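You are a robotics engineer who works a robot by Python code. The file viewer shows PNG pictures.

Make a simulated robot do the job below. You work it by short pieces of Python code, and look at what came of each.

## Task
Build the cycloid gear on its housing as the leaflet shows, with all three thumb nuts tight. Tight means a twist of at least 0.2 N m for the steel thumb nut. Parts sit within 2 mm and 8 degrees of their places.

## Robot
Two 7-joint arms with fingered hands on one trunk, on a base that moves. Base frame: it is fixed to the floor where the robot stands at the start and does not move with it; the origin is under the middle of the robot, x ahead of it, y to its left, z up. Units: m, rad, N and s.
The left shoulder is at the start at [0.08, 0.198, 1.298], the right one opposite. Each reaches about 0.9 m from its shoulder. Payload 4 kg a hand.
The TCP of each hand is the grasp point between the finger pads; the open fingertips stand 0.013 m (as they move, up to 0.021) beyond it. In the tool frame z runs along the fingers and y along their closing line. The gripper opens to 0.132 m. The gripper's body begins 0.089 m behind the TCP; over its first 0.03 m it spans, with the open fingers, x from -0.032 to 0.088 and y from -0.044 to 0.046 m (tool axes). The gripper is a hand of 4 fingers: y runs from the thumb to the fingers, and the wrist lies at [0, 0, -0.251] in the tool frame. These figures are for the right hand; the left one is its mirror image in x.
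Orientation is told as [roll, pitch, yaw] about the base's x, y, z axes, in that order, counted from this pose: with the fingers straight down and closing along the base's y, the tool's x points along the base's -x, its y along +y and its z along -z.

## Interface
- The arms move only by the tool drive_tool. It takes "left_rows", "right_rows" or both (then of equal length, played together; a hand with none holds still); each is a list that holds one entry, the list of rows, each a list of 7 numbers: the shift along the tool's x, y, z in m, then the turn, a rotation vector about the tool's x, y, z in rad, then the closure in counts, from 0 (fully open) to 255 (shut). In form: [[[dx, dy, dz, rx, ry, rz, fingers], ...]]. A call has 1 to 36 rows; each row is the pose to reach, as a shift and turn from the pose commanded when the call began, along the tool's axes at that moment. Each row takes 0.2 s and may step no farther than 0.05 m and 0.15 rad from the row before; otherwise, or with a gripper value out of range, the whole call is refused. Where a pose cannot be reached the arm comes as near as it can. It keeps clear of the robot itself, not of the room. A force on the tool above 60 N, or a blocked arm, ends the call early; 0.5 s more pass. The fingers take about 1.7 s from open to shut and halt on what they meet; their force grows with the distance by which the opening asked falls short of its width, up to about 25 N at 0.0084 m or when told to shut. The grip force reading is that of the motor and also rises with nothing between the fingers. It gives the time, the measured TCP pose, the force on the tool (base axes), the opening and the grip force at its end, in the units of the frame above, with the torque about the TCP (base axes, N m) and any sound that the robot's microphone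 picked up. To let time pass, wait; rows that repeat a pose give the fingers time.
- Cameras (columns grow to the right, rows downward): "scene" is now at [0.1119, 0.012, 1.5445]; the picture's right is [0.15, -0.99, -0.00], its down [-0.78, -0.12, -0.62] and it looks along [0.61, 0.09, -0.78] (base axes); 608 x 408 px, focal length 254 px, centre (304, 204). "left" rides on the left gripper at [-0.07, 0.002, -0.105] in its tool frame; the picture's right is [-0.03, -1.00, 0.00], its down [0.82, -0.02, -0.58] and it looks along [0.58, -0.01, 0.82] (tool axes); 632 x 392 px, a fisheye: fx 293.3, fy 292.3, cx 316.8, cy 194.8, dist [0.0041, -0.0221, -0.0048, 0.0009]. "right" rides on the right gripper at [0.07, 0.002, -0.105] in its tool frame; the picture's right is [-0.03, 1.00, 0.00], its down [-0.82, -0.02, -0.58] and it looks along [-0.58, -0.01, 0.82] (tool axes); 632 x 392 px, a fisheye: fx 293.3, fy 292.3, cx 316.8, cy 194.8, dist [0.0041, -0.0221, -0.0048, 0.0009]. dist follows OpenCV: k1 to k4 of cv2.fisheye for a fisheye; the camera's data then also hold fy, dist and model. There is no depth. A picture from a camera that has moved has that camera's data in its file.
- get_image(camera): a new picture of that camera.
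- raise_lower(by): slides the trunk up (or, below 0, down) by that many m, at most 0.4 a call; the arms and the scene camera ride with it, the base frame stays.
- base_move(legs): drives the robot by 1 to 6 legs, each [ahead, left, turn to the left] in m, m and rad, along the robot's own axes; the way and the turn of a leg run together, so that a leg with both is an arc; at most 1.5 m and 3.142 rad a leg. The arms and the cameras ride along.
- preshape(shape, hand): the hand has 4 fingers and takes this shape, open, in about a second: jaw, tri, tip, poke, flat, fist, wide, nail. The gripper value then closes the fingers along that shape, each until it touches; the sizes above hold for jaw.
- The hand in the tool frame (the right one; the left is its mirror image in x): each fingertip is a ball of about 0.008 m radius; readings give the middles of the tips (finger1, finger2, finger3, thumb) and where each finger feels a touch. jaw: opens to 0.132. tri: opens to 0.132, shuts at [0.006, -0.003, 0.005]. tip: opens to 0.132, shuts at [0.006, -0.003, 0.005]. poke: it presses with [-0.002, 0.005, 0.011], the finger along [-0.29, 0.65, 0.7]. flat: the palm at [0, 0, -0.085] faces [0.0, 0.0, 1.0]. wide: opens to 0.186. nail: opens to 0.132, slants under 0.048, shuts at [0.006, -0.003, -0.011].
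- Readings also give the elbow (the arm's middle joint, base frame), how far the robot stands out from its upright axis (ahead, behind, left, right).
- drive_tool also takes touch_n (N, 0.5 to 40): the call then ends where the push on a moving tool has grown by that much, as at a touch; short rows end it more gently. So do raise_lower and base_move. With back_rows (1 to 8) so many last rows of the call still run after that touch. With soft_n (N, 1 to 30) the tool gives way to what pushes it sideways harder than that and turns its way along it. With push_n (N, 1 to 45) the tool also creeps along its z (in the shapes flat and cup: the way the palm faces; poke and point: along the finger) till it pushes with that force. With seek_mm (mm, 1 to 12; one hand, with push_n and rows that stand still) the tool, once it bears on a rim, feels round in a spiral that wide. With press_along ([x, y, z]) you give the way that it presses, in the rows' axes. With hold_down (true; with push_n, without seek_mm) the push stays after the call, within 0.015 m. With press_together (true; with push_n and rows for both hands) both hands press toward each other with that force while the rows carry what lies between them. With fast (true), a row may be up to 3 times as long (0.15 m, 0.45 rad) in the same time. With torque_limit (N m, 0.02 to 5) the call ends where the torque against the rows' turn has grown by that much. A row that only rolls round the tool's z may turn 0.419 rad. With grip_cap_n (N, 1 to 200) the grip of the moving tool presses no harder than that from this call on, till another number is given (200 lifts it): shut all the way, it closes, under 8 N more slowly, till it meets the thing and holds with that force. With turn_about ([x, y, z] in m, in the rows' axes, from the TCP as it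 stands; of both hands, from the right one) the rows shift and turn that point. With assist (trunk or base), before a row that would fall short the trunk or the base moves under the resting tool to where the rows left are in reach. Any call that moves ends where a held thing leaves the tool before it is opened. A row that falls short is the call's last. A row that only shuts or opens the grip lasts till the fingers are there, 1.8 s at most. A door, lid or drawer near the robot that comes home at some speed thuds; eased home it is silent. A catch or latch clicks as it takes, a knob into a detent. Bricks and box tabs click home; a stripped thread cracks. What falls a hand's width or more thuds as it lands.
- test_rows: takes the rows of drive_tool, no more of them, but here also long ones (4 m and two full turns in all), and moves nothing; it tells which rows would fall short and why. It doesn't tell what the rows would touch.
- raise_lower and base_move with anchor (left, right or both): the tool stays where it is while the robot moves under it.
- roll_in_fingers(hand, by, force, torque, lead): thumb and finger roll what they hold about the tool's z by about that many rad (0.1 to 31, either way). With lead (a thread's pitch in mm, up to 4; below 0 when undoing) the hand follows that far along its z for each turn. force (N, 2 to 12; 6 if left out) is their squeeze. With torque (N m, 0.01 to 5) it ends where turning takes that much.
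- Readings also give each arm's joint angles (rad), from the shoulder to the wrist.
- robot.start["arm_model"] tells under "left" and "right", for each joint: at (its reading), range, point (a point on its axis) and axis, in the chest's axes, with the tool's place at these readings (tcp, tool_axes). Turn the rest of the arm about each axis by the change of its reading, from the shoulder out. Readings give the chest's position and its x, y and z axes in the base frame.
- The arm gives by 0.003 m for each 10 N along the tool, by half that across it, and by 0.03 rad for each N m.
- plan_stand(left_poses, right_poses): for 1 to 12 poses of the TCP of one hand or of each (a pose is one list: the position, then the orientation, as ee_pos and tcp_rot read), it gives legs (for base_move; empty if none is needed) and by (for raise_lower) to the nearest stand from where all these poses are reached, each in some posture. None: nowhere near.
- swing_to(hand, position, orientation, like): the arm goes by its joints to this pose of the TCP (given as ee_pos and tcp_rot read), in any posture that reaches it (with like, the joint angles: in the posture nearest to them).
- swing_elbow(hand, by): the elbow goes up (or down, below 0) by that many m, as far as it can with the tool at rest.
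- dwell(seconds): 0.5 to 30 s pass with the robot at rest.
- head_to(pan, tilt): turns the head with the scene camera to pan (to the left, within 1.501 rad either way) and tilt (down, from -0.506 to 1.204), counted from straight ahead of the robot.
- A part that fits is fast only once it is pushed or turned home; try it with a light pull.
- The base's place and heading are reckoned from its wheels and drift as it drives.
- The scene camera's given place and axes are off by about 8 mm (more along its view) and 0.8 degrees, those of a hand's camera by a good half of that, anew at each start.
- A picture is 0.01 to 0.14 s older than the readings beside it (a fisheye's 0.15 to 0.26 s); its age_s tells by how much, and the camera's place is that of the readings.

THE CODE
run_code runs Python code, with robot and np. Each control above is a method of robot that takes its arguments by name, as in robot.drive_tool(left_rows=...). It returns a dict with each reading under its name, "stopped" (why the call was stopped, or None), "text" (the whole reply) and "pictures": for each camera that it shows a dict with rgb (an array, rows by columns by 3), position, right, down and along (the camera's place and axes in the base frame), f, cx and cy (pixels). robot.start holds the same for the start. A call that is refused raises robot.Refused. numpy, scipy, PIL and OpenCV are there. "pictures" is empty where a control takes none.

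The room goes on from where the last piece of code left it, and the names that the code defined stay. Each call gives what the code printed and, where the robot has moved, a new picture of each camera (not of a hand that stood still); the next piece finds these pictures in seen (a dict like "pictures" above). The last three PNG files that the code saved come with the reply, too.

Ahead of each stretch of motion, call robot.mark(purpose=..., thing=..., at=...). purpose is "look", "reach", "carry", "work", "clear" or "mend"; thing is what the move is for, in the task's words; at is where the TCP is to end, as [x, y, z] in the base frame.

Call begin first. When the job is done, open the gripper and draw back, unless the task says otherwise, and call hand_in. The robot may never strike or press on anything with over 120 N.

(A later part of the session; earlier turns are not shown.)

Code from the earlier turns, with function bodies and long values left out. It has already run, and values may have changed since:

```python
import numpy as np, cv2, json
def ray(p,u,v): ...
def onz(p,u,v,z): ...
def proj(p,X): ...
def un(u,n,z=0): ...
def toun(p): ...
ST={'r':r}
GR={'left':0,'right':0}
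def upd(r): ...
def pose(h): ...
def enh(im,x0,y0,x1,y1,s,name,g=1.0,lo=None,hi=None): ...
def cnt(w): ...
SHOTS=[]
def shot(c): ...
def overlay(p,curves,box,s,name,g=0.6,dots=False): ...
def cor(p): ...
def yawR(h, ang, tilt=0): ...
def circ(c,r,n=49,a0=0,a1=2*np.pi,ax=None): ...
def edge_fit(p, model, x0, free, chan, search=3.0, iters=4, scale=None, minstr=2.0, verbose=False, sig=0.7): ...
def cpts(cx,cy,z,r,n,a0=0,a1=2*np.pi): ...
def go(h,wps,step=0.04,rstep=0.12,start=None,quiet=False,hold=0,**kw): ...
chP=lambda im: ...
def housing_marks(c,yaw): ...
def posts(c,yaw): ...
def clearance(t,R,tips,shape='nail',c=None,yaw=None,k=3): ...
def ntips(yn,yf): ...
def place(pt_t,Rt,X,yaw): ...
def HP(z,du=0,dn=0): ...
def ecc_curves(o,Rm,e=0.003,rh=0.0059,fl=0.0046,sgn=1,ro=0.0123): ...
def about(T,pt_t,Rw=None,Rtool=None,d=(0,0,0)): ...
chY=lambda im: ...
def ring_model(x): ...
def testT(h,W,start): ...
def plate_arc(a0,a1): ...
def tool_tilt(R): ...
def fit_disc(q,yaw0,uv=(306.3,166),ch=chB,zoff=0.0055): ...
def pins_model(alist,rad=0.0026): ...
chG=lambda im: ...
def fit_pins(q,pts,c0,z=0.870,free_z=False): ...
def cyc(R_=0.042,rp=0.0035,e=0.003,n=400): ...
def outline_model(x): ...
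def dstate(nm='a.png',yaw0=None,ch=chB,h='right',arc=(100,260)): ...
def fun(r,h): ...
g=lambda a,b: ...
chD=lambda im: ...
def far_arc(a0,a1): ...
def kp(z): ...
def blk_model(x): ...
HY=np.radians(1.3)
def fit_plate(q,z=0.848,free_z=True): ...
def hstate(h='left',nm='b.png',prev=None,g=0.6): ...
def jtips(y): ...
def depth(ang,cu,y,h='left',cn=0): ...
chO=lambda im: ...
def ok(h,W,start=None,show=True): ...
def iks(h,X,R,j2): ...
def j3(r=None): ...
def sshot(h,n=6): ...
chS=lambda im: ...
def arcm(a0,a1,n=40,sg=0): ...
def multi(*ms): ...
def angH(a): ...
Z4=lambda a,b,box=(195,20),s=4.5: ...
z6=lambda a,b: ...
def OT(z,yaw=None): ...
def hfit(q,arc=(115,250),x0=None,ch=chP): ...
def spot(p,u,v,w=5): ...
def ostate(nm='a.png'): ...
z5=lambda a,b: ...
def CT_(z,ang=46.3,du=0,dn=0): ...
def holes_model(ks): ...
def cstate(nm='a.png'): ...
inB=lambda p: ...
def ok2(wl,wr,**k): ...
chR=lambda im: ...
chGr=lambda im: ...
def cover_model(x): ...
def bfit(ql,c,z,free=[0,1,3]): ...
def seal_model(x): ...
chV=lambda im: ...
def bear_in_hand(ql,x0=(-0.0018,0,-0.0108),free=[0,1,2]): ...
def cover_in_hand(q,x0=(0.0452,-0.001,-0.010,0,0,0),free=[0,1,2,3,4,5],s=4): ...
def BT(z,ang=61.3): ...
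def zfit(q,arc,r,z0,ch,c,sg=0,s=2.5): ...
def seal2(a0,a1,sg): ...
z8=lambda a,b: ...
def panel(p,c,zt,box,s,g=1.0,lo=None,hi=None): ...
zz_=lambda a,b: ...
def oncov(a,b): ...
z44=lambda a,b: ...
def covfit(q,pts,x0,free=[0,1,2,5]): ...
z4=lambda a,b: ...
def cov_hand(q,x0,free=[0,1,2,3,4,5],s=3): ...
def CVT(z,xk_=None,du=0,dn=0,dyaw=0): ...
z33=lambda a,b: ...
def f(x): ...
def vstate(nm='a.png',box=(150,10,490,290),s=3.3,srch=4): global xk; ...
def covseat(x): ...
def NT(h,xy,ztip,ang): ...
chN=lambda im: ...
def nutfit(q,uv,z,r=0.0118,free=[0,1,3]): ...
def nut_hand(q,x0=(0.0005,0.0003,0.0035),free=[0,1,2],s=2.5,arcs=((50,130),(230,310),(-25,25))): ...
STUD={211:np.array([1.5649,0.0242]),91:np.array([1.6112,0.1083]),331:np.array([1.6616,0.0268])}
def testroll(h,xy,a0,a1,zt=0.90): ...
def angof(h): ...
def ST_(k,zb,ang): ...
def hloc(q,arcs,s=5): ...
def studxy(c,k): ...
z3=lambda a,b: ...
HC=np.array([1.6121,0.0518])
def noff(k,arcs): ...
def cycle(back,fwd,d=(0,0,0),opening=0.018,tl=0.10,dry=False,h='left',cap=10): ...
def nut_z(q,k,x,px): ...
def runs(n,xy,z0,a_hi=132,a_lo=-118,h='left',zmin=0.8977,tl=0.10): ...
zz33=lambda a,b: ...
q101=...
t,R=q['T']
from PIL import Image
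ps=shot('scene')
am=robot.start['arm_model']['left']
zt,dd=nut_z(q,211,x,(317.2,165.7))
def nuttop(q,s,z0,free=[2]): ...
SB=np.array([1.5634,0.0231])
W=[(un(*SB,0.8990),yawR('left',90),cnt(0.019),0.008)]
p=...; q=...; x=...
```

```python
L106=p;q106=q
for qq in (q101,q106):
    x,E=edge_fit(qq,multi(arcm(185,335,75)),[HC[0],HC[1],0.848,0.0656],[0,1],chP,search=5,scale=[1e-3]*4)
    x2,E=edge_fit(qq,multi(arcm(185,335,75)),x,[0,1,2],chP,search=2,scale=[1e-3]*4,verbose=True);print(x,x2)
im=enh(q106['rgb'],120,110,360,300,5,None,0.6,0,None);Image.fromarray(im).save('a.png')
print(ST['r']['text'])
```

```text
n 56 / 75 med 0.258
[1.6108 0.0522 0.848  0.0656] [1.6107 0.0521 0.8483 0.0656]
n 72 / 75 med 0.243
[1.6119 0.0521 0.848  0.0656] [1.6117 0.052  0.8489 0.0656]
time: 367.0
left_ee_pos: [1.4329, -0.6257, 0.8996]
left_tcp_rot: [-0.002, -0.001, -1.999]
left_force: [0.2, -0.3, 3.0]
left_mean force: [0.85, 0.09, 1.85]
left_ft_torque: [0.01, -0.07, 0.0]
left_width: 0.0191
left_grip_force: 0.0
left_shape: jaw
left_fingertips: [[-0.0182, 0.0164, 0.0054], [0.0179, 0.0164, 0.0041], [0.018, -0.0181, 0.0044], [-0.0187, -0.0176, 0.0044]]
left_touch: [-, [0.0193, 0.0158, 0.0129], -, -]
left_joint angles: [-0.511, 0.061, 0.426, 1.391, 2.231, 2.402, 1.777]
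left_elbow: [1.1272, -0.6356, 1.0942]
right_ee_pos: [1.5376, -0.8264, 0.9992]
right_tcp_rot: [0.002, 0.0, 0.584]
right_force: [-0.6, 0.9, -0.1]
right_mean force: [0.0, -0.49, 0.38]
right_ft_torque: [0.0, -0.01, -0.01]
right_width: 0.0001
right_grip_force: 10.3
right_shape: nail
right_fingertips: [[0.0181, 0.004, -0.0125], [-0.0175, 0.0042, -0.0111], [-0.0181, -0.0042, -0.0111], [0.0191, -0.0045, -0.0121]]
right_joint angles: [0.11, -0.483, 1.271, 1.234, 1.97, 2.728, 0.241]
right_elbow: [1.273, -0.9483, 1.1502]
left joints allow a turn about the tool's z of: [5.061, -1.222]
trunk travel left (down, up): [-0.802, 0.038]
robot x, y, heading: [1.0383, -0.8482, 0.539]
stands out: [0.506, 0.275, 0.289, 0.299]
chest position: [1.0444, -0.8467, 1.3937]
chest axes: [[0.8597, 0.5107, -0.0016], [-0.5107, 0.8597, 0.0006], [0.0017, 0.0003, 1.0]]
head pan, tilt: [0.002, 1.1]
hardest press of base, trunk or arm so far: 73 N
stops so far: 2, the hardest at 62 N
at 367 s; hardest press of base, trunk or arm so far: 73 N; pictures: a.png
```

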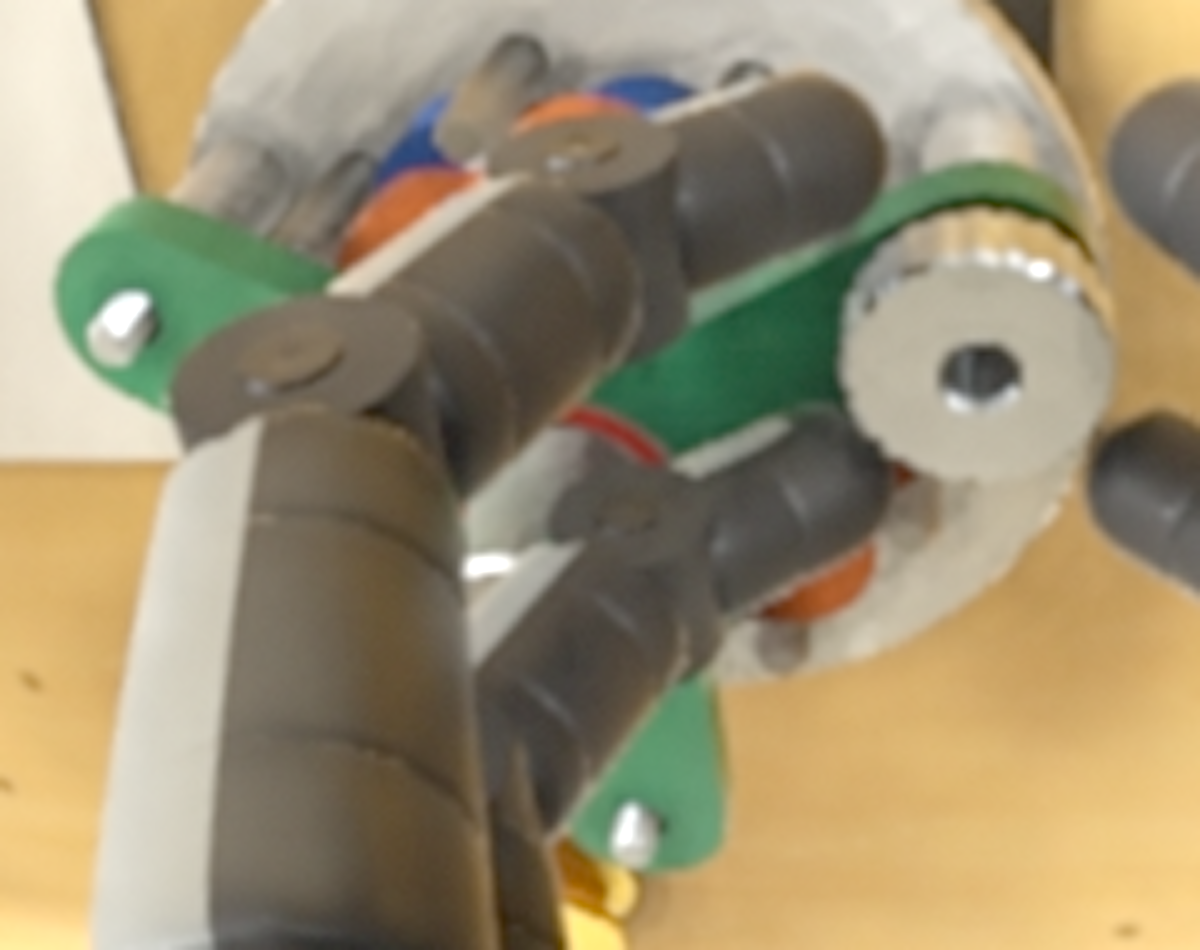

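```python
x=np.array([1.6119,0.0521]);q=q106
for k,top,base in ((331,(143,178),(146.6,173.4)),(91,(246.4,279.6),(248,274.4))):
    print(k,nut_z(q,k,x,(top[0]-.4,top[1]-.4)),nut_z(q,k,x,(base[0]-.4,base[1]-.4)))
cur=[]
for k in (91,331):
    s=studxy(x,k)
    cur+=[proj(q,circ(un(*s,0.8905),0.003)),proj(q,circ(un(*s,0.883),0.003)),proj(q,circ(un(*s,0.883),0.012))]
s=studxy(x,211)
cur+=[proj(q,circ(un(*s,0.883),0.012)),proj(q,circ(un(*s,0.879),0.012)),proj(q,circ(un(*s,0.8985),0.0129)),proj(q,circ(un(*s,0.8882),0.0129)),proj(q,circ(un(*x,0.883),0.016))]
overlay(q,cur,(120,110,360,300),5,'a.png',dots=True)
t,R=q['T'];print(toun(t+R@np.array([0.0193,0.0158,0.0129])))
```

```text
331 (np.float64(0.8893576254772929), np.float64(0.0008851079816397343)) (np.float64(0.8845643094990981), np.float64(0.0008144029406887628))
91 (np.float64(0.8889792093432037), np.float64(0.00021017931182810227)) (np.float64(0.8841820235348852), np.float64(0.0005910607948143271))
[1.5792 0.0413 0.8861]
at 367 s; hardest press of base, trunk or arm so far: 73 N; pictures: a.png
```

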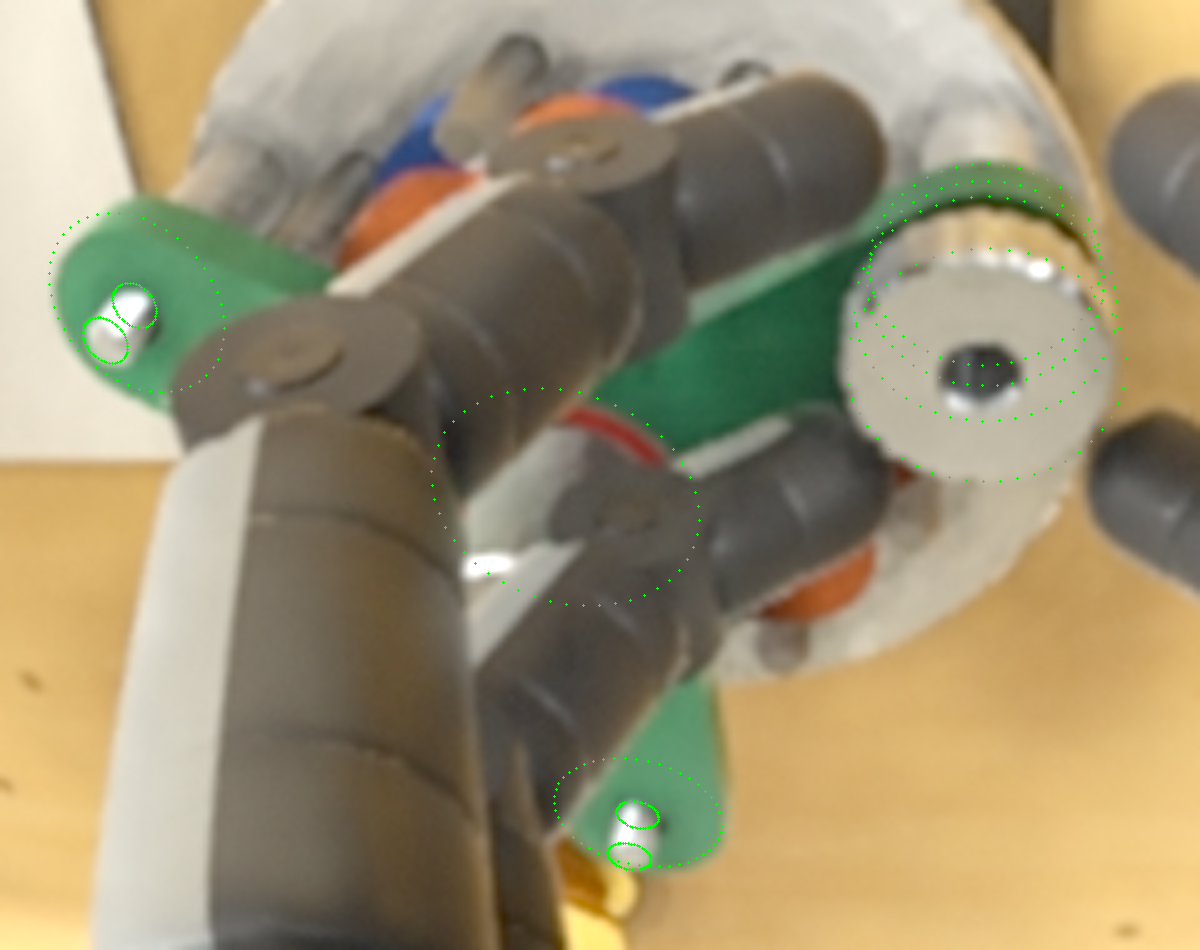

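```python
def armz(q,x,k,near,far):
    a=np.radians(k)+HY-np.radians(1.3) if False else None
    s=studxy(x,k);e=(s-x[:2]);e/=np.linalg.norm(e);pn=np.array([-e[1],e[0]])
    for zz in (0.881,0.883,0.885,0.887):
        o=[[((toun(onz(q,*p,zz))[:2]-x[:2])@pn*1000).round(1) for p in E] for E in (near,far)]
        al=[[((toun(onz(q,*p,zz))[:2]-x[:2])@e*1000).round(0) for p in E] for E in (near,far)]
        print(k,zz,np.array(o[0]),np.array(o[1]),np.array(al[0]),np.array(al[1]))
im=enh(q106['rgb'],230,130,350,220,10,None,0.5,0,None);Image.fromarray(im).save('a.png')
im=enh(q106['rgb'],120,135,210,205,12,None,0.6,0,None);Image.fromarray(im).save('b.png')
im=enh(q101['rgb'],230,115,350,205,10,None,0.5,0,None);Image.fromarray(im).save('c.png')
```

```text
at 367 s; hardest press of base, trunk or arm so far: 73 N; pictures: a.png, b.png, c.png
```

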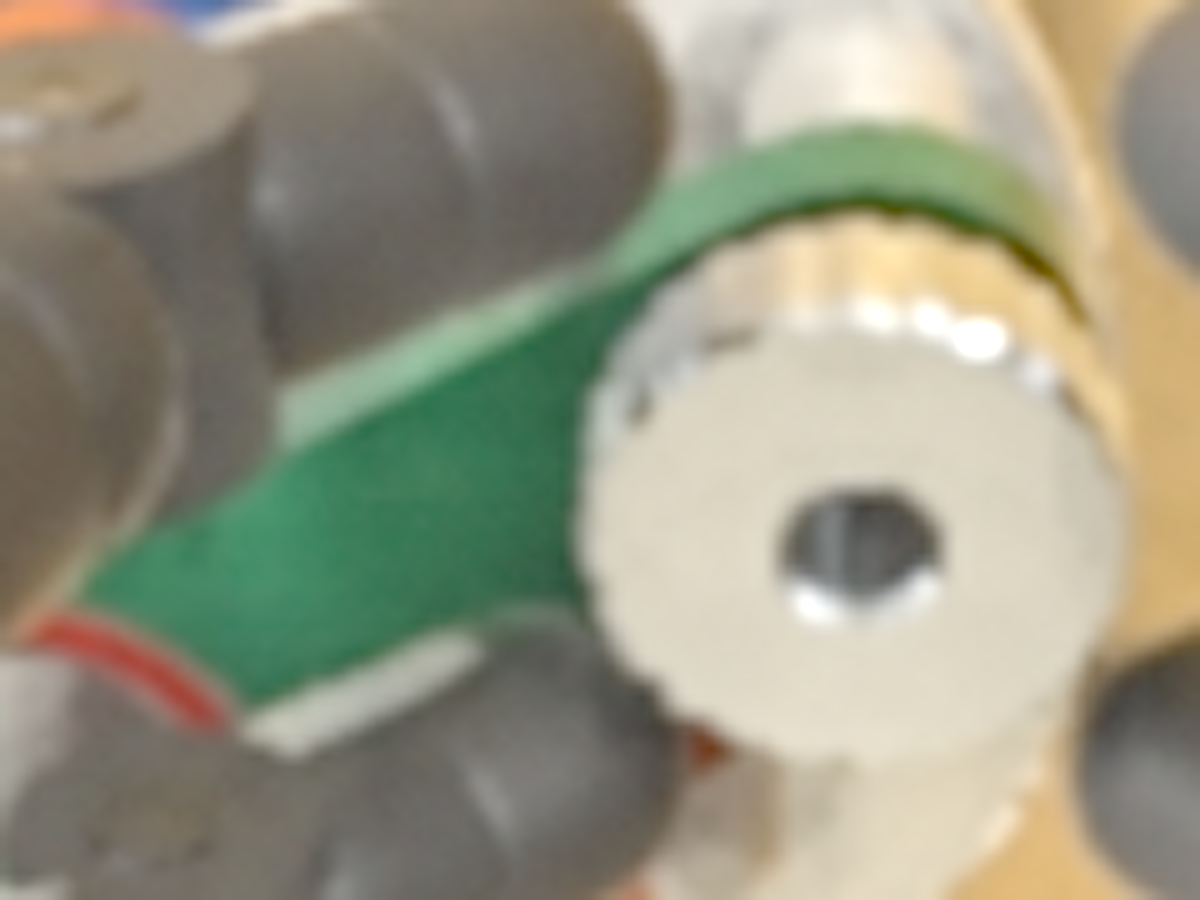

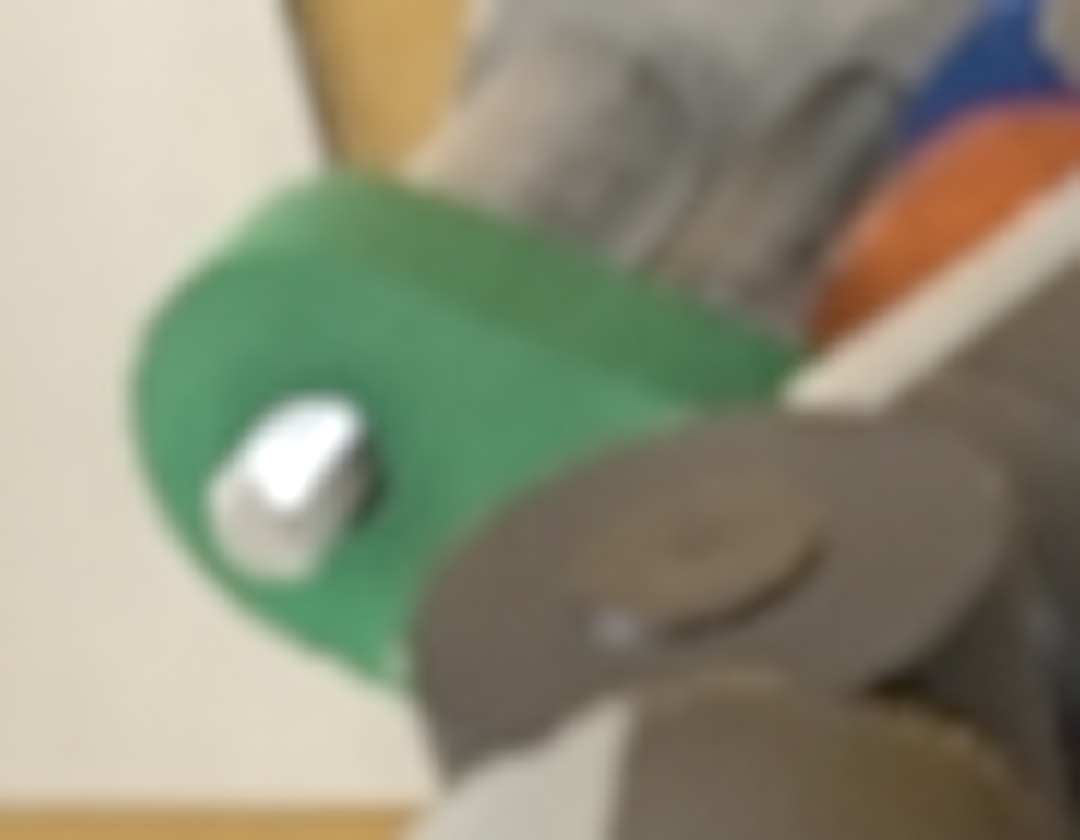

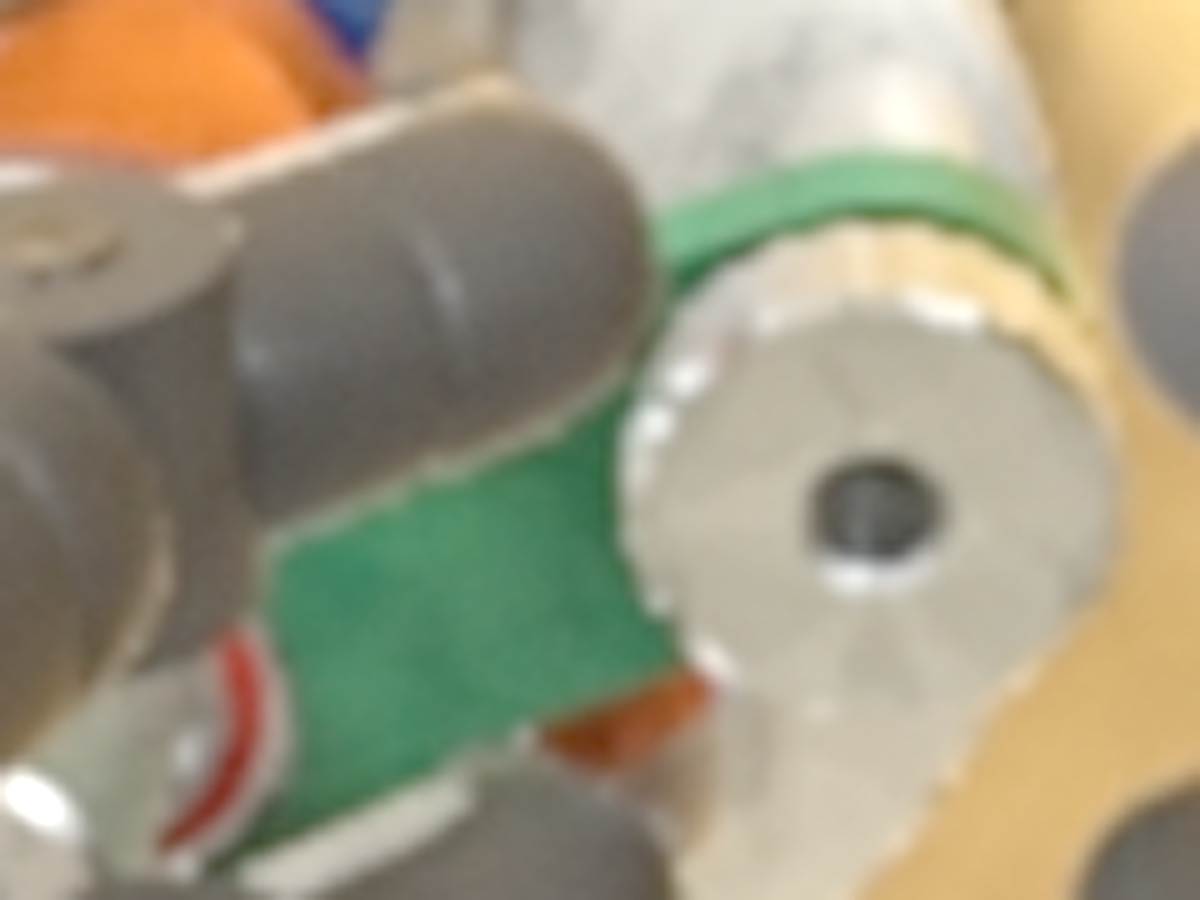

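```python
cv=lambda P,o,s:[(o[0]+(a+.5)/s-.5,o[1]+(b+.5)/s-.5) for a,b in P]
x106=np.array([1.6119,0.0521]);x101=np.array([1.6108,0.0522])
armz(q106,x106,331,cv([(350,265),(640,385)],(120,135),12),cv([(300,640),(390,690)],(120,135),12))
armz(q106,x106,331,cv([(450,205),(750,330)],(120,135),12),cv([(300,640)],(120,135),12))
armz(q106,x106,211,cv([(300,455),(560,320)],(230,130),10),cv([(680,730)],(230,130),10))
armz(q101,x101,211,cv([(670,280)],(230,115),10),cv([(550,735),(680,675)],(230,115),10))
```

```text
331 0.881 [-8.4 -9.4] [15.  15.4] [57. 41.] [56. 50.]
331 0.883 [-10. -11.] [13.1 13.5] [56. 41.] [55. 49.]
331 0.885 [-11.6 -12.5] [11.1 11.5] [56. 40.] [54. 49.]
331 0.887 [-13.2 -14.1] [9.2 9.6] [55. 40.] [54. 48.]
331 0.881 [-14.1 -15. ] [15.] [53. 37.] [56.]
331 0.883 [-15.6 -16.5] [13.1] [52. 37.] [55.]
331 0.885 [-17.1 -17.9] [11.1] [52. 36.] [54.]
331 0.887 [-18.6 -19.4] [9.2] [51. 36.] [54.]
211 0.881 [10.1  9.8] [-15.5] [27. 43.] [35.]
211 0.883 [10.9 10.6] [-14.3] [28. 44.] [36.]
211 0.885 [11.7 11.5] [-13.] [29. 45.] [37.]
211 0.887 [12.6 12.3] [-11.8] [30. 46.] [37.]
211 0.881 [9.1] [-16.2 -15.2] [47.] [27. 37.]
211 0.883 [9.9] [-15.1 -14.1] [47.] [28. 37.]
211 0.885 [10.7] [-13.9 -12.9] [48.] [29. 38.]
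211 0.887 [11.6] [-12.7 -11.8] [48.] [30. 38.]
at 367 s; hardest press of base, trunk or arm so far: 73 N; pictures: none, as the robot has not moved
```

```python
print(len(SHOTS))
idx=[]
for i,s in enumerate(SHOTS):
    if s['hand']!='scene' and i>len(SHOTS)-45:
        P=toun(s['tcp'][0])
        if np.linalg.norm(P[:2]-HC)<0.13:
            idx.append(i);print(i,s['hand'],P,s['base'])
tiles=[]
for i in idx[-24:]:
    im=np.clip(SHOTS[i]['rgb'],0,255).astype(np.uint8)[20:330,100:540].copy();cv2.putText(im,str(i),(5,25),0,0.9,(255,0,0),2);tiles.append(im)
while len(tiles)%4: tiles.append(np.zeros_like(tiles[0]))
M=np.vstack([np.hstack(tiles[i:i+4]) for i in range(0,len(tiles),4)]);Image.fromarray(M).save('a.png');print(M.shape)
```

```text
138
94 left [1.6091 0.0534 0.901 ] [1.0413, -0.8472, 0.539]
95 left [1.6123 0.0529 0.9015] [1.0413, -0.8472, 0.539]
96 left [1.6119 0.0514 0.8725] [1.0413, -0.8472, 0.539]
97 left [1.6128 0.0515 0.9161] [1.0413, -0.8472, 0.539]
98 left [1.6128 0.0515 0.9161] [1.0413, -0.8472, 0.539]
99 left [ 1.5148 -0.0099  0.8868] [1.0413, -0.8472, 0.539]
111 left [1.614  0.0726 0.9103] [1.0413, -0.8472, 0.539]
112 left [1.614  0.0726 0.9103] [1.0413, -0.8472, 0.539]
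113 left [1.61   0.0755 0.8939] [1.0413, -0.8472, 0.539]
114 left [1.6127 0.075  0.8938] [1.0413, -0.8472, 0.539]
115 left [1.6127 0.0758 0.884 ] [1.0413, -0.8472, 0.539]
116 left [1.6113 0.0759 0.8808] [1.0413, -0.8472, 0.539]
126 left [1.5652 0.0248 0.9077] [1.0413, -0.8472, 0.539]
127 left [1.564  0.0216 0.9072] [1.0413, -0.8472, 0.539]
128 left [1.5634 0.0226 0.903 ] [1.0413, -0.8472, 0.539]
129 left [1.5646 0.023  0.9009] [1.0413, -0.8472, 0.539]
130 left [1.5638 0.0214 0.9008] [1.0413, -0.8473, 0.539]
131 left [1.5643 0.0234 0.9011] [1.0413, -0.8473, 0.539]
132 left [ 1.58   -0.0045  0.9006] [1.0382, -0.848, 0.539]
134 left [1.5634 0.0223 0.9171] [1.0383, -0.8482, 0.539]
135 left [1.5634 0.0223 0.9171] [1.0383, -0.8482, 0.539]
137 left [1.5634 0.0221 0.8996] [1.0383, -0.8482, 0.539]
(1860, 1760, 3)
at 367 s; hardest press of base, trunk or arm so far: 73 N; pictures: a.png
```

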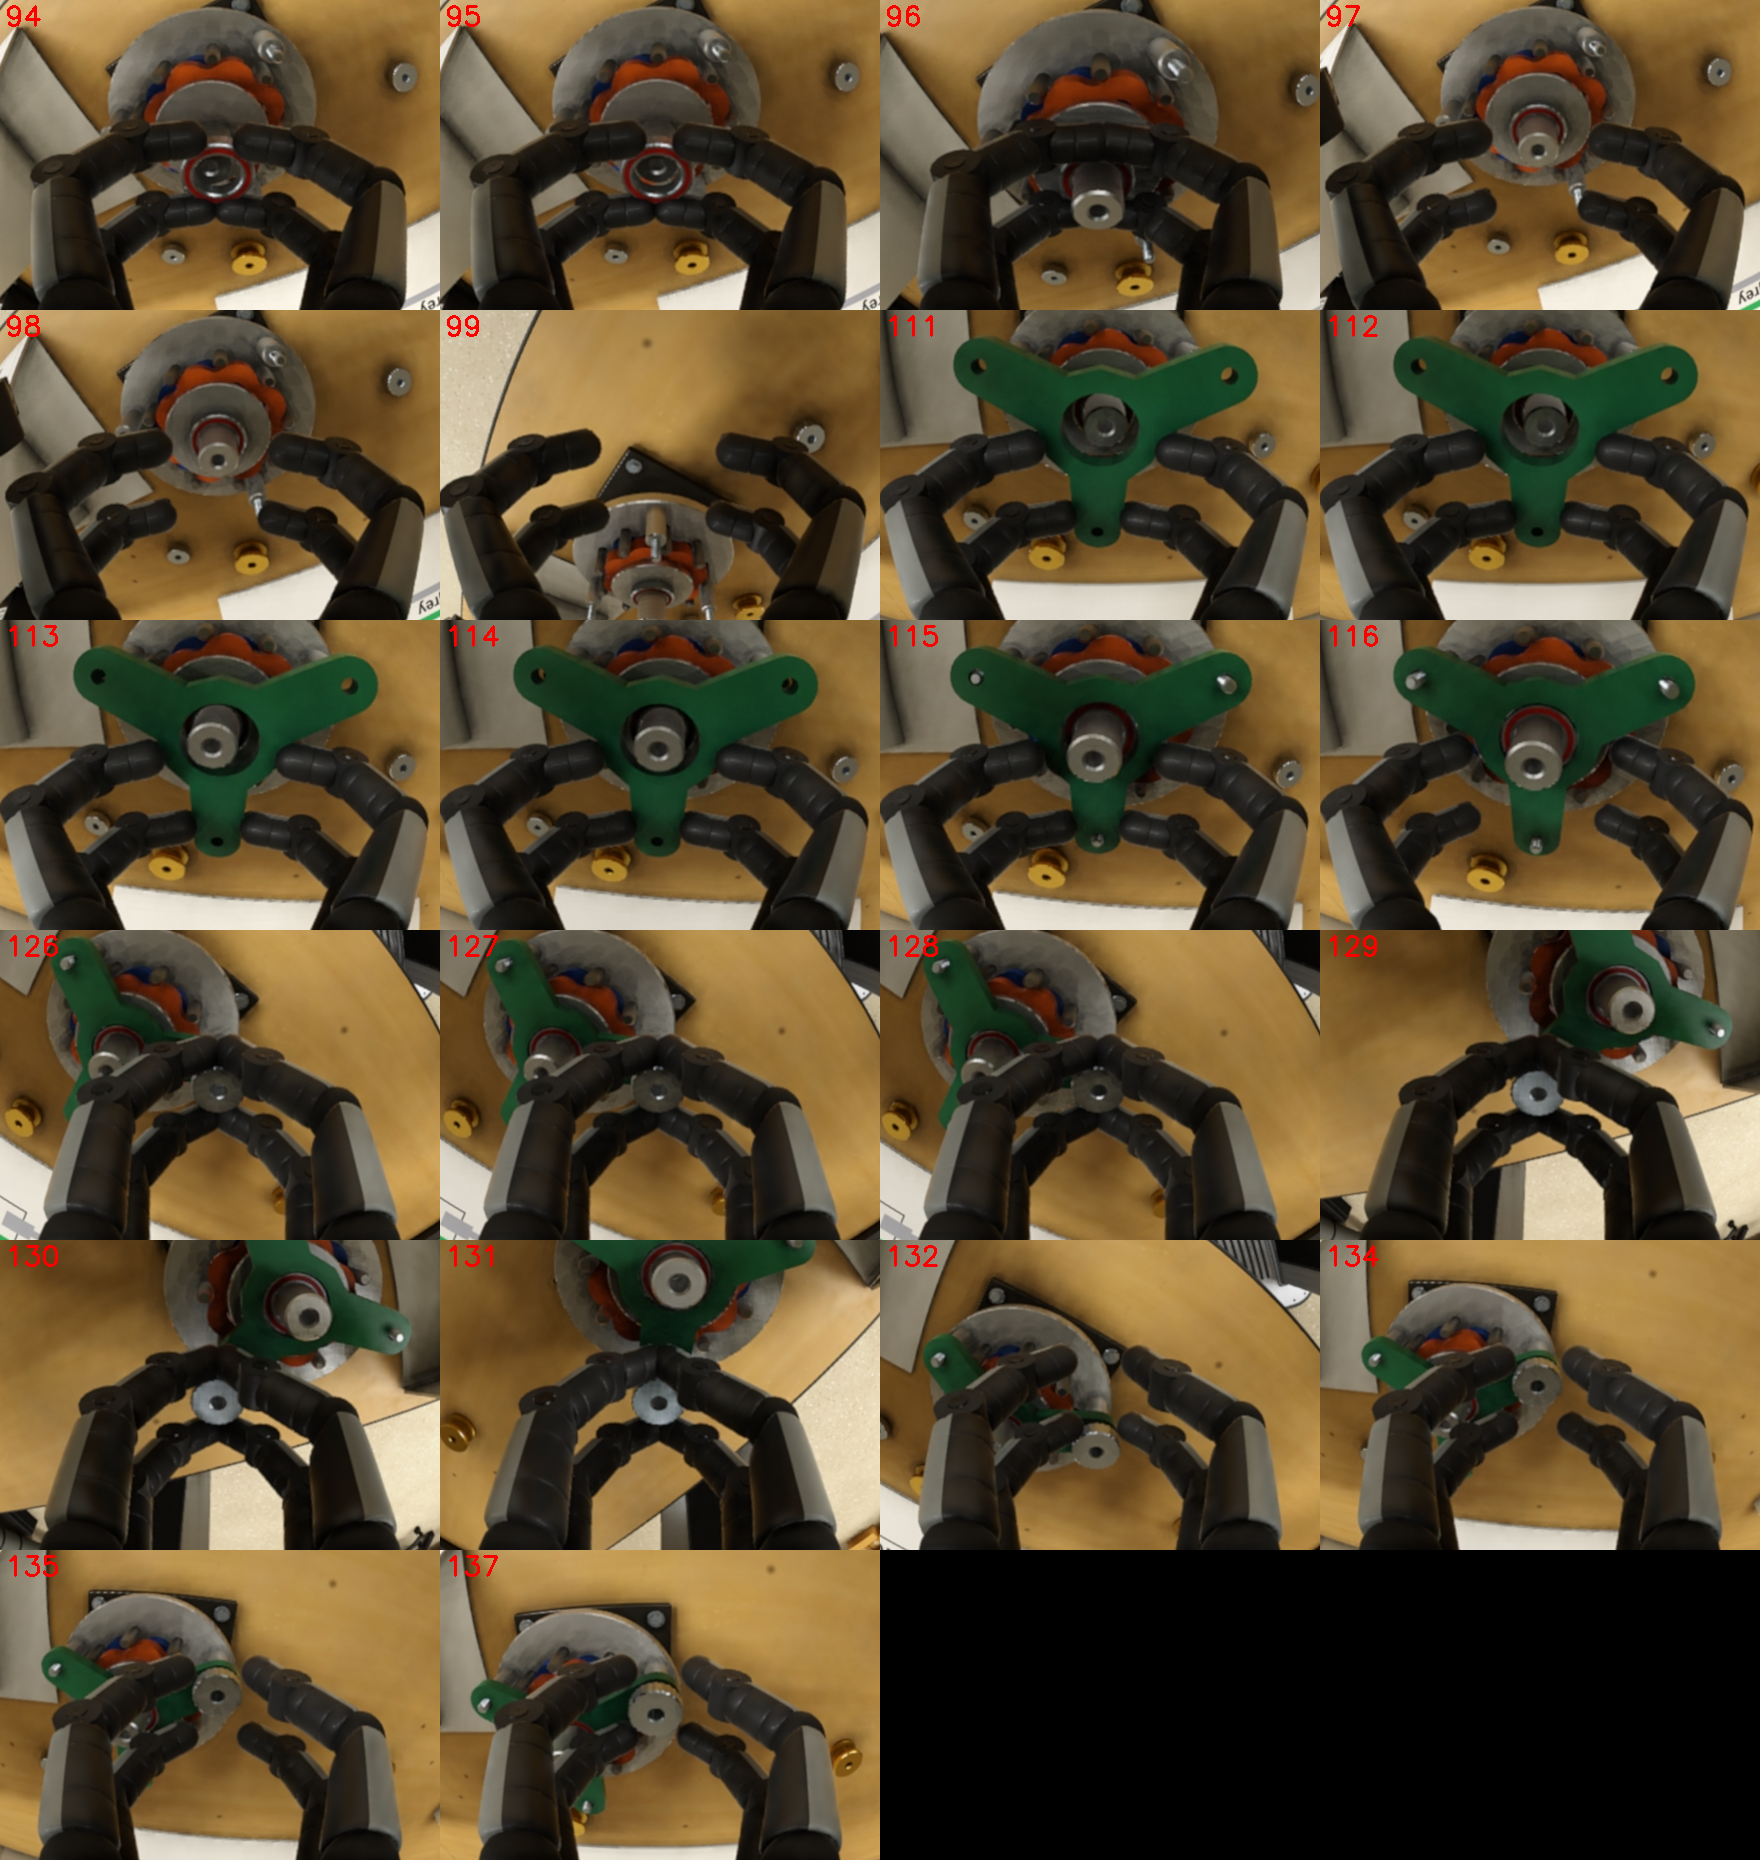

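```python
def zoom(i,box,s,g=0.6):
    return enh(SHOTS[i]['rgb'],*box,s,None,g,0,None)
A=zoom(96,(350,50,430,130),10);B=zoom(99,(275,195,355,275),10)
Image.fromarray(np.hstack([A,B])).save('a.png')
A=zoom(116,(165,35,245,115),10);B=zoom(116,(410,40,490,120),10)
Image.fromarray(np.hstack([A,B])).save('b.png')
A=zoom(127,(130,20,210,100),10);B=zoom(132,(115,100,195,180),10)
Image.fromarray(np.hstack([A,B])).save('c.png')
```

```text
at 367 s; hardest press of base, trunk or arm so far: 73 N; pictures: a.png, b.png, c.png
```

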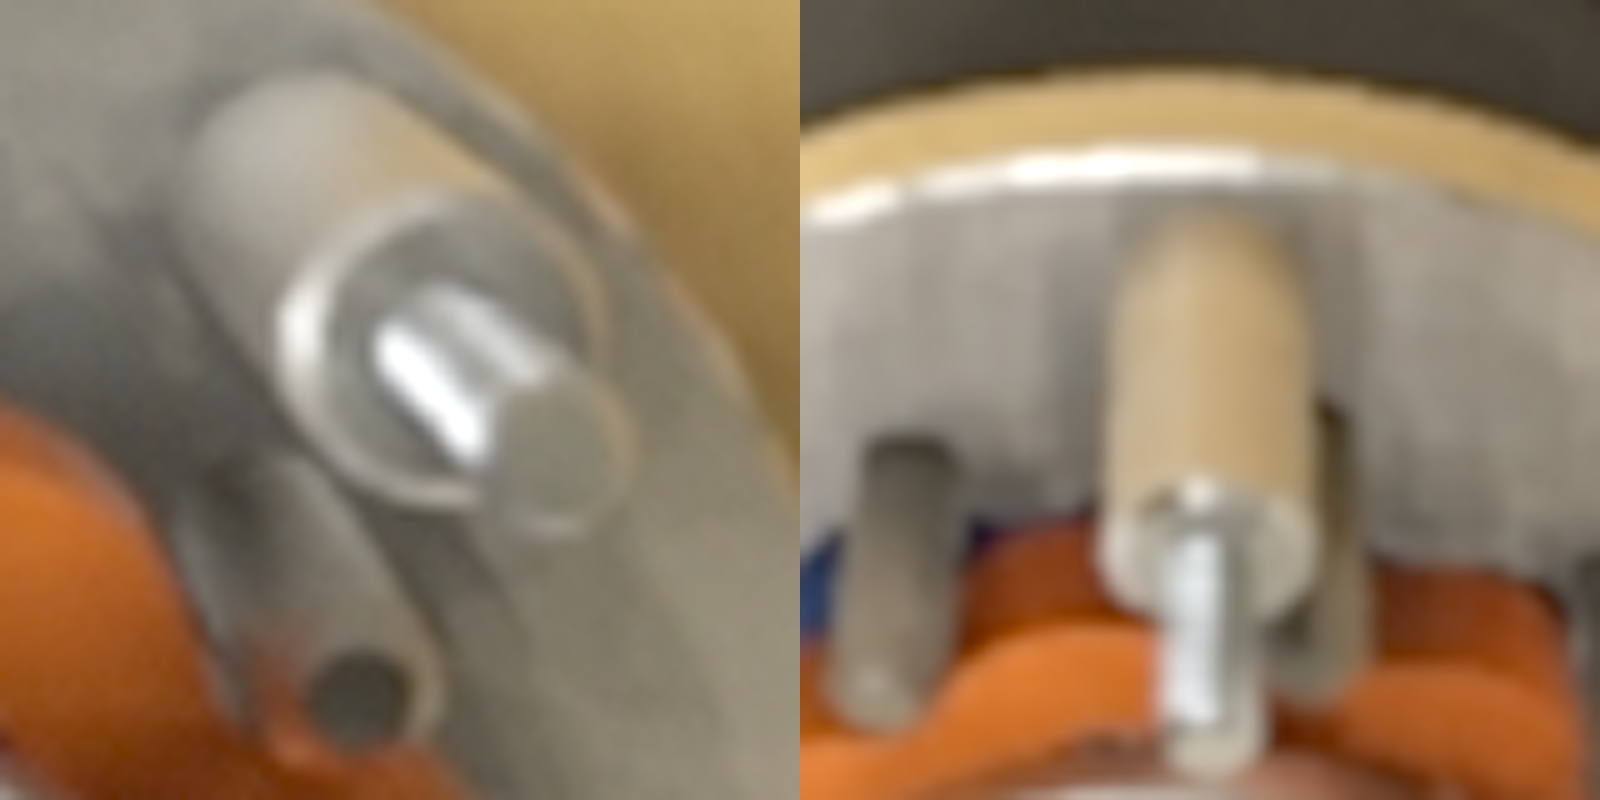

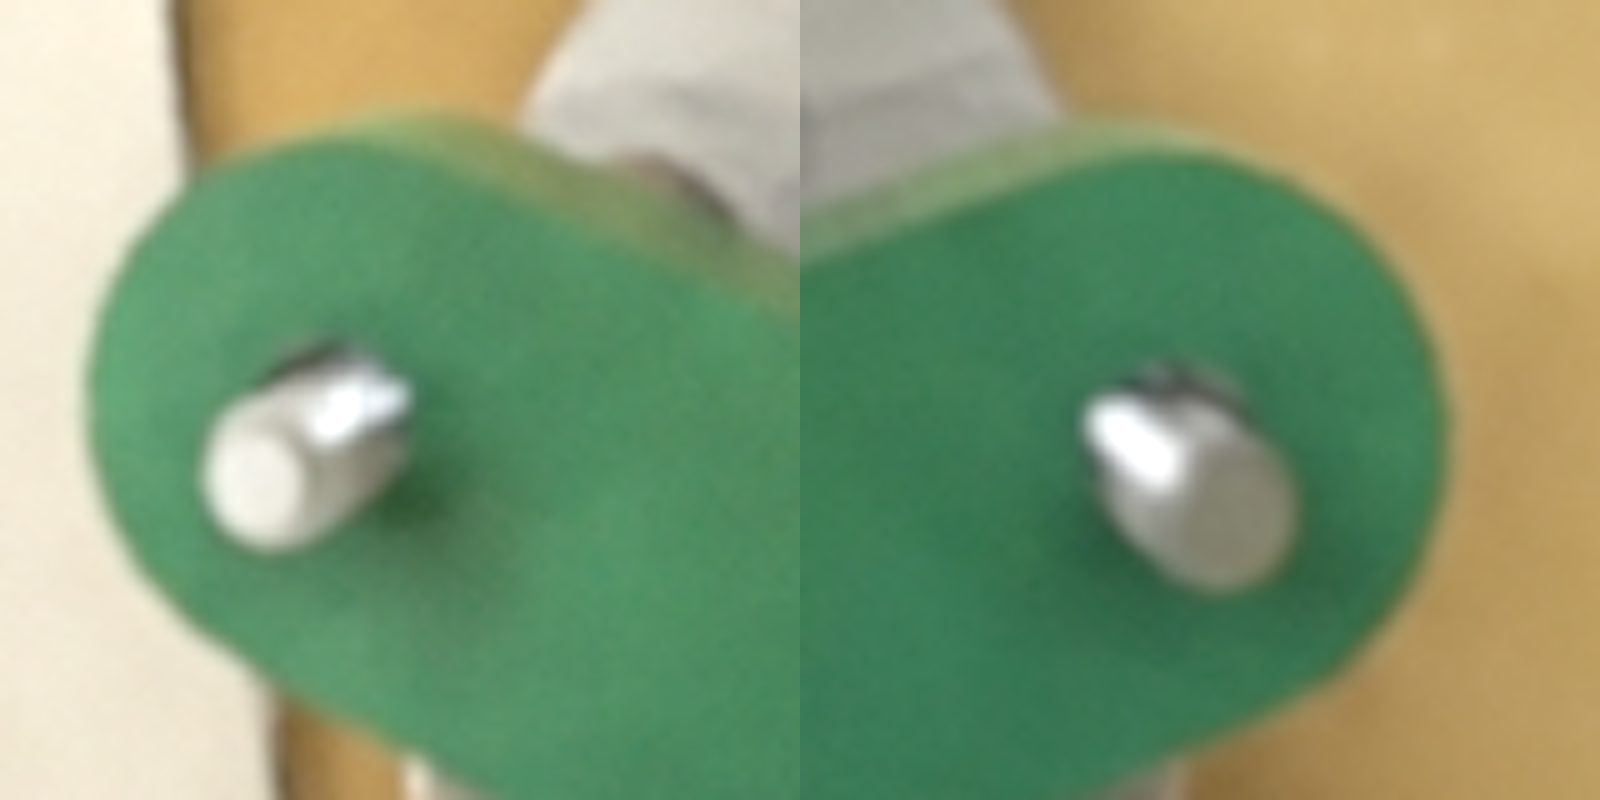

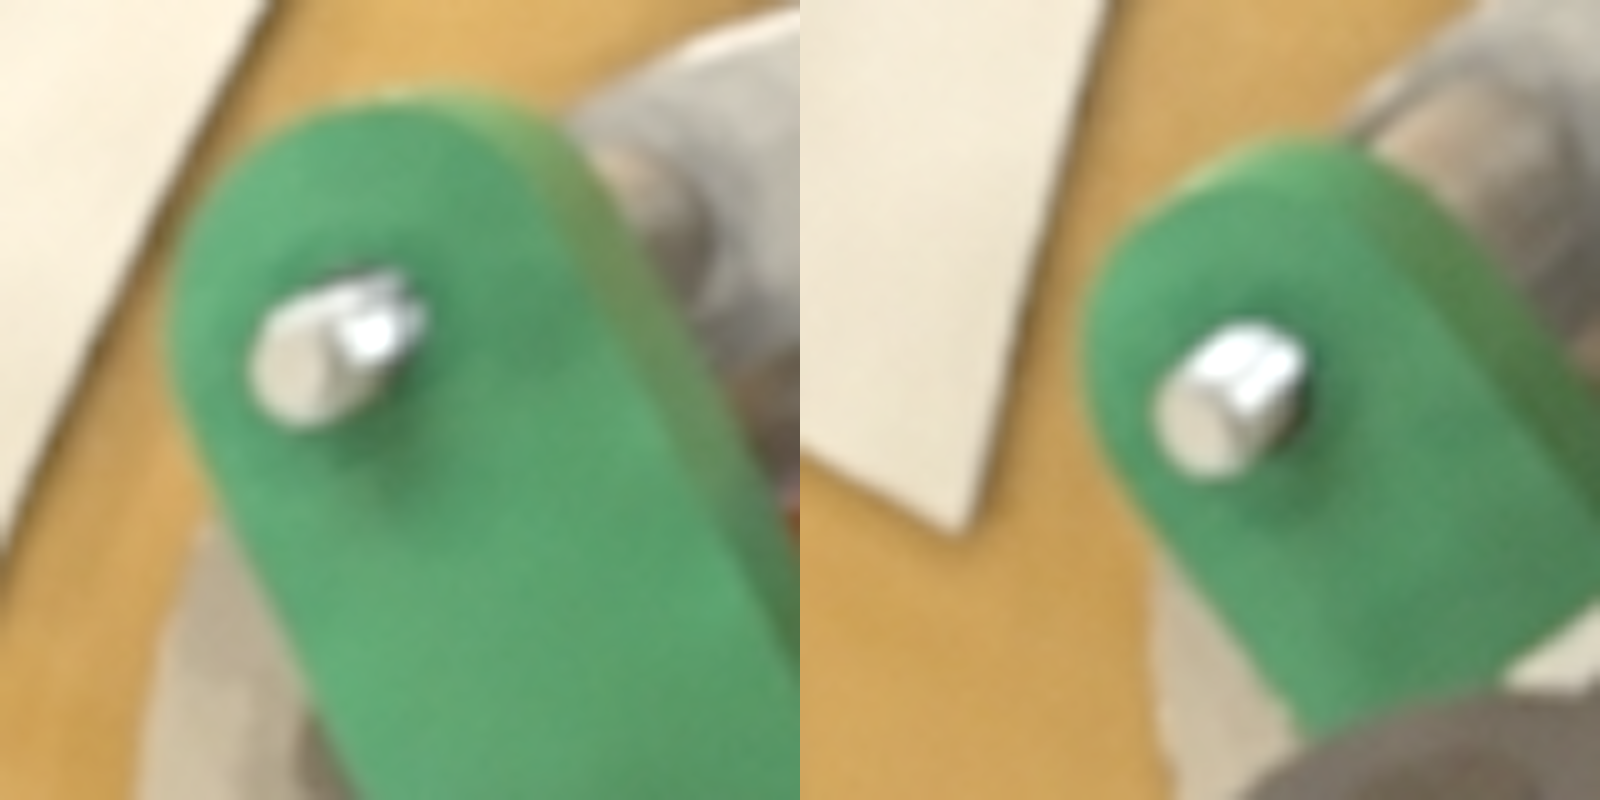

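```python
def prot(i,o,s,top,base,zt=0.8905):
    q=cor(SHOTS[i]);T,B=cv([top,base],o,s);S=toun(onz(q,*T,zt))[:2]
    oo,d=ray(q,*B);oo=toun(oo);d=toun(d);lam=((S-oo[:2])@d[:2])/(d[:2]@d[:2]);P=oo+lam*d
    print(i,'len mm',round((zt-P[2])*1000,1),'miss',round(np.linalg.norm(P[:2]-S)*1000,1),S)
prot(96,(350,50),10,(555,452),(445,355))
prot(99,(275,195),10,(415,740),(408,555))
prot(116,(165,35),10,(262,477),(335,418))
prot(116,(410,40),10,(422,512),(365,443))
prot(127,(130,20),10,(305,365),(365,330))
prot(132,(115,100),10,(410,420),(458,383))
prot(137,(120,135),12,(270,520),(325,460))
```

```text
96 len mm 14.2 miss 0.4 [1.5654 0.0224]
99 len mm 14.8 miss 0.4 [1.5619 0.0211]
116 len mm 7.2 miss 0.6 [1.6618 0.0267]
116 len mm 8.0 miss 0.6 [1.5649 0.024 ]
127 len mm 6.7 miss 0.6 [1.66   0.0248]
132 len mm 5.4 miss 0.2 [1.6601 0.0236]
137 len mm 5.5 miss 0.2 [1.66   0.0253]
at 367 s; hardest press of base, trunk or arm so far: 73 N; pictures: none, as the robot has not moved
```

```python
def stroke(fwd,d=(0,0,0),tl=0.10,cap=10,h='left',st=0.40,hold=0,**kw):
    t,R=pose(h);v=[float(a) for a in R.T@un(*d)];nf=int(np.ceil(fwd/st))
    rows=([v+[0,0,0,GR[h]]] if np.linalg.norm(d)>0 else [])+([v+[0,0,0,255.]] if GR[h]<255 else [])
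    rows+=[v+[0,0,float(fwd*i/nf),255.] for i in range(1,nf+1)];rows+=[rows[-1]]*hold
    r=upd(robot.drive_tool(**{h+'_rows':[rows]},torque_limit=tl,grip_cap_n=cap,**kw));GR[h]=255.;rep(r,h);return r
def rep(r,h='left'):
    print('t',r['time'],r['stopped'],'| un',toun(r[h+'_ee_pos']),'ang',round(angof(h),1),'F',toun(r[h+'_force']).round(1),'T',r[h+'_ft_torque'],'w',r[h+'_width'],r[h+'_grip_force'],'j',r[h+'_joint angles'])
    for l in r['text'].split('\n'):
        if 'sound' in l or 'leant' in l or 'click' in l or 'crack' in l or l.startswith(h+'_touch'): print('  >',l)
r=stroke(np.radians(180),d=(0.0003,0.0005,0.0008),hold=1)
p=sshot('left',3);q=cor(p);L110=p;q110=q
Image.fromarray(enh(p['rgb'],180,0,560,260,3.5,None,0.6,0,None)).save('a.png')
```

```text
t 369.3 stopped in row 7 (left hand): the torque grew by the amount asked; the commanded pose is now the measured one | un [1.5612 0.0274 0.9012] ang 24.0 F [-2.5  3.8  4.2] T [0.03, -0.05, 0.06] w 0.0 9.8 j [-0.504, 0.0, 0.553, 1.29, 2.267, 2.335, 0.665]
at 371 s; hardest press of base, trunk or arm so far: 73 N; pictures: scene, left, a.png
```

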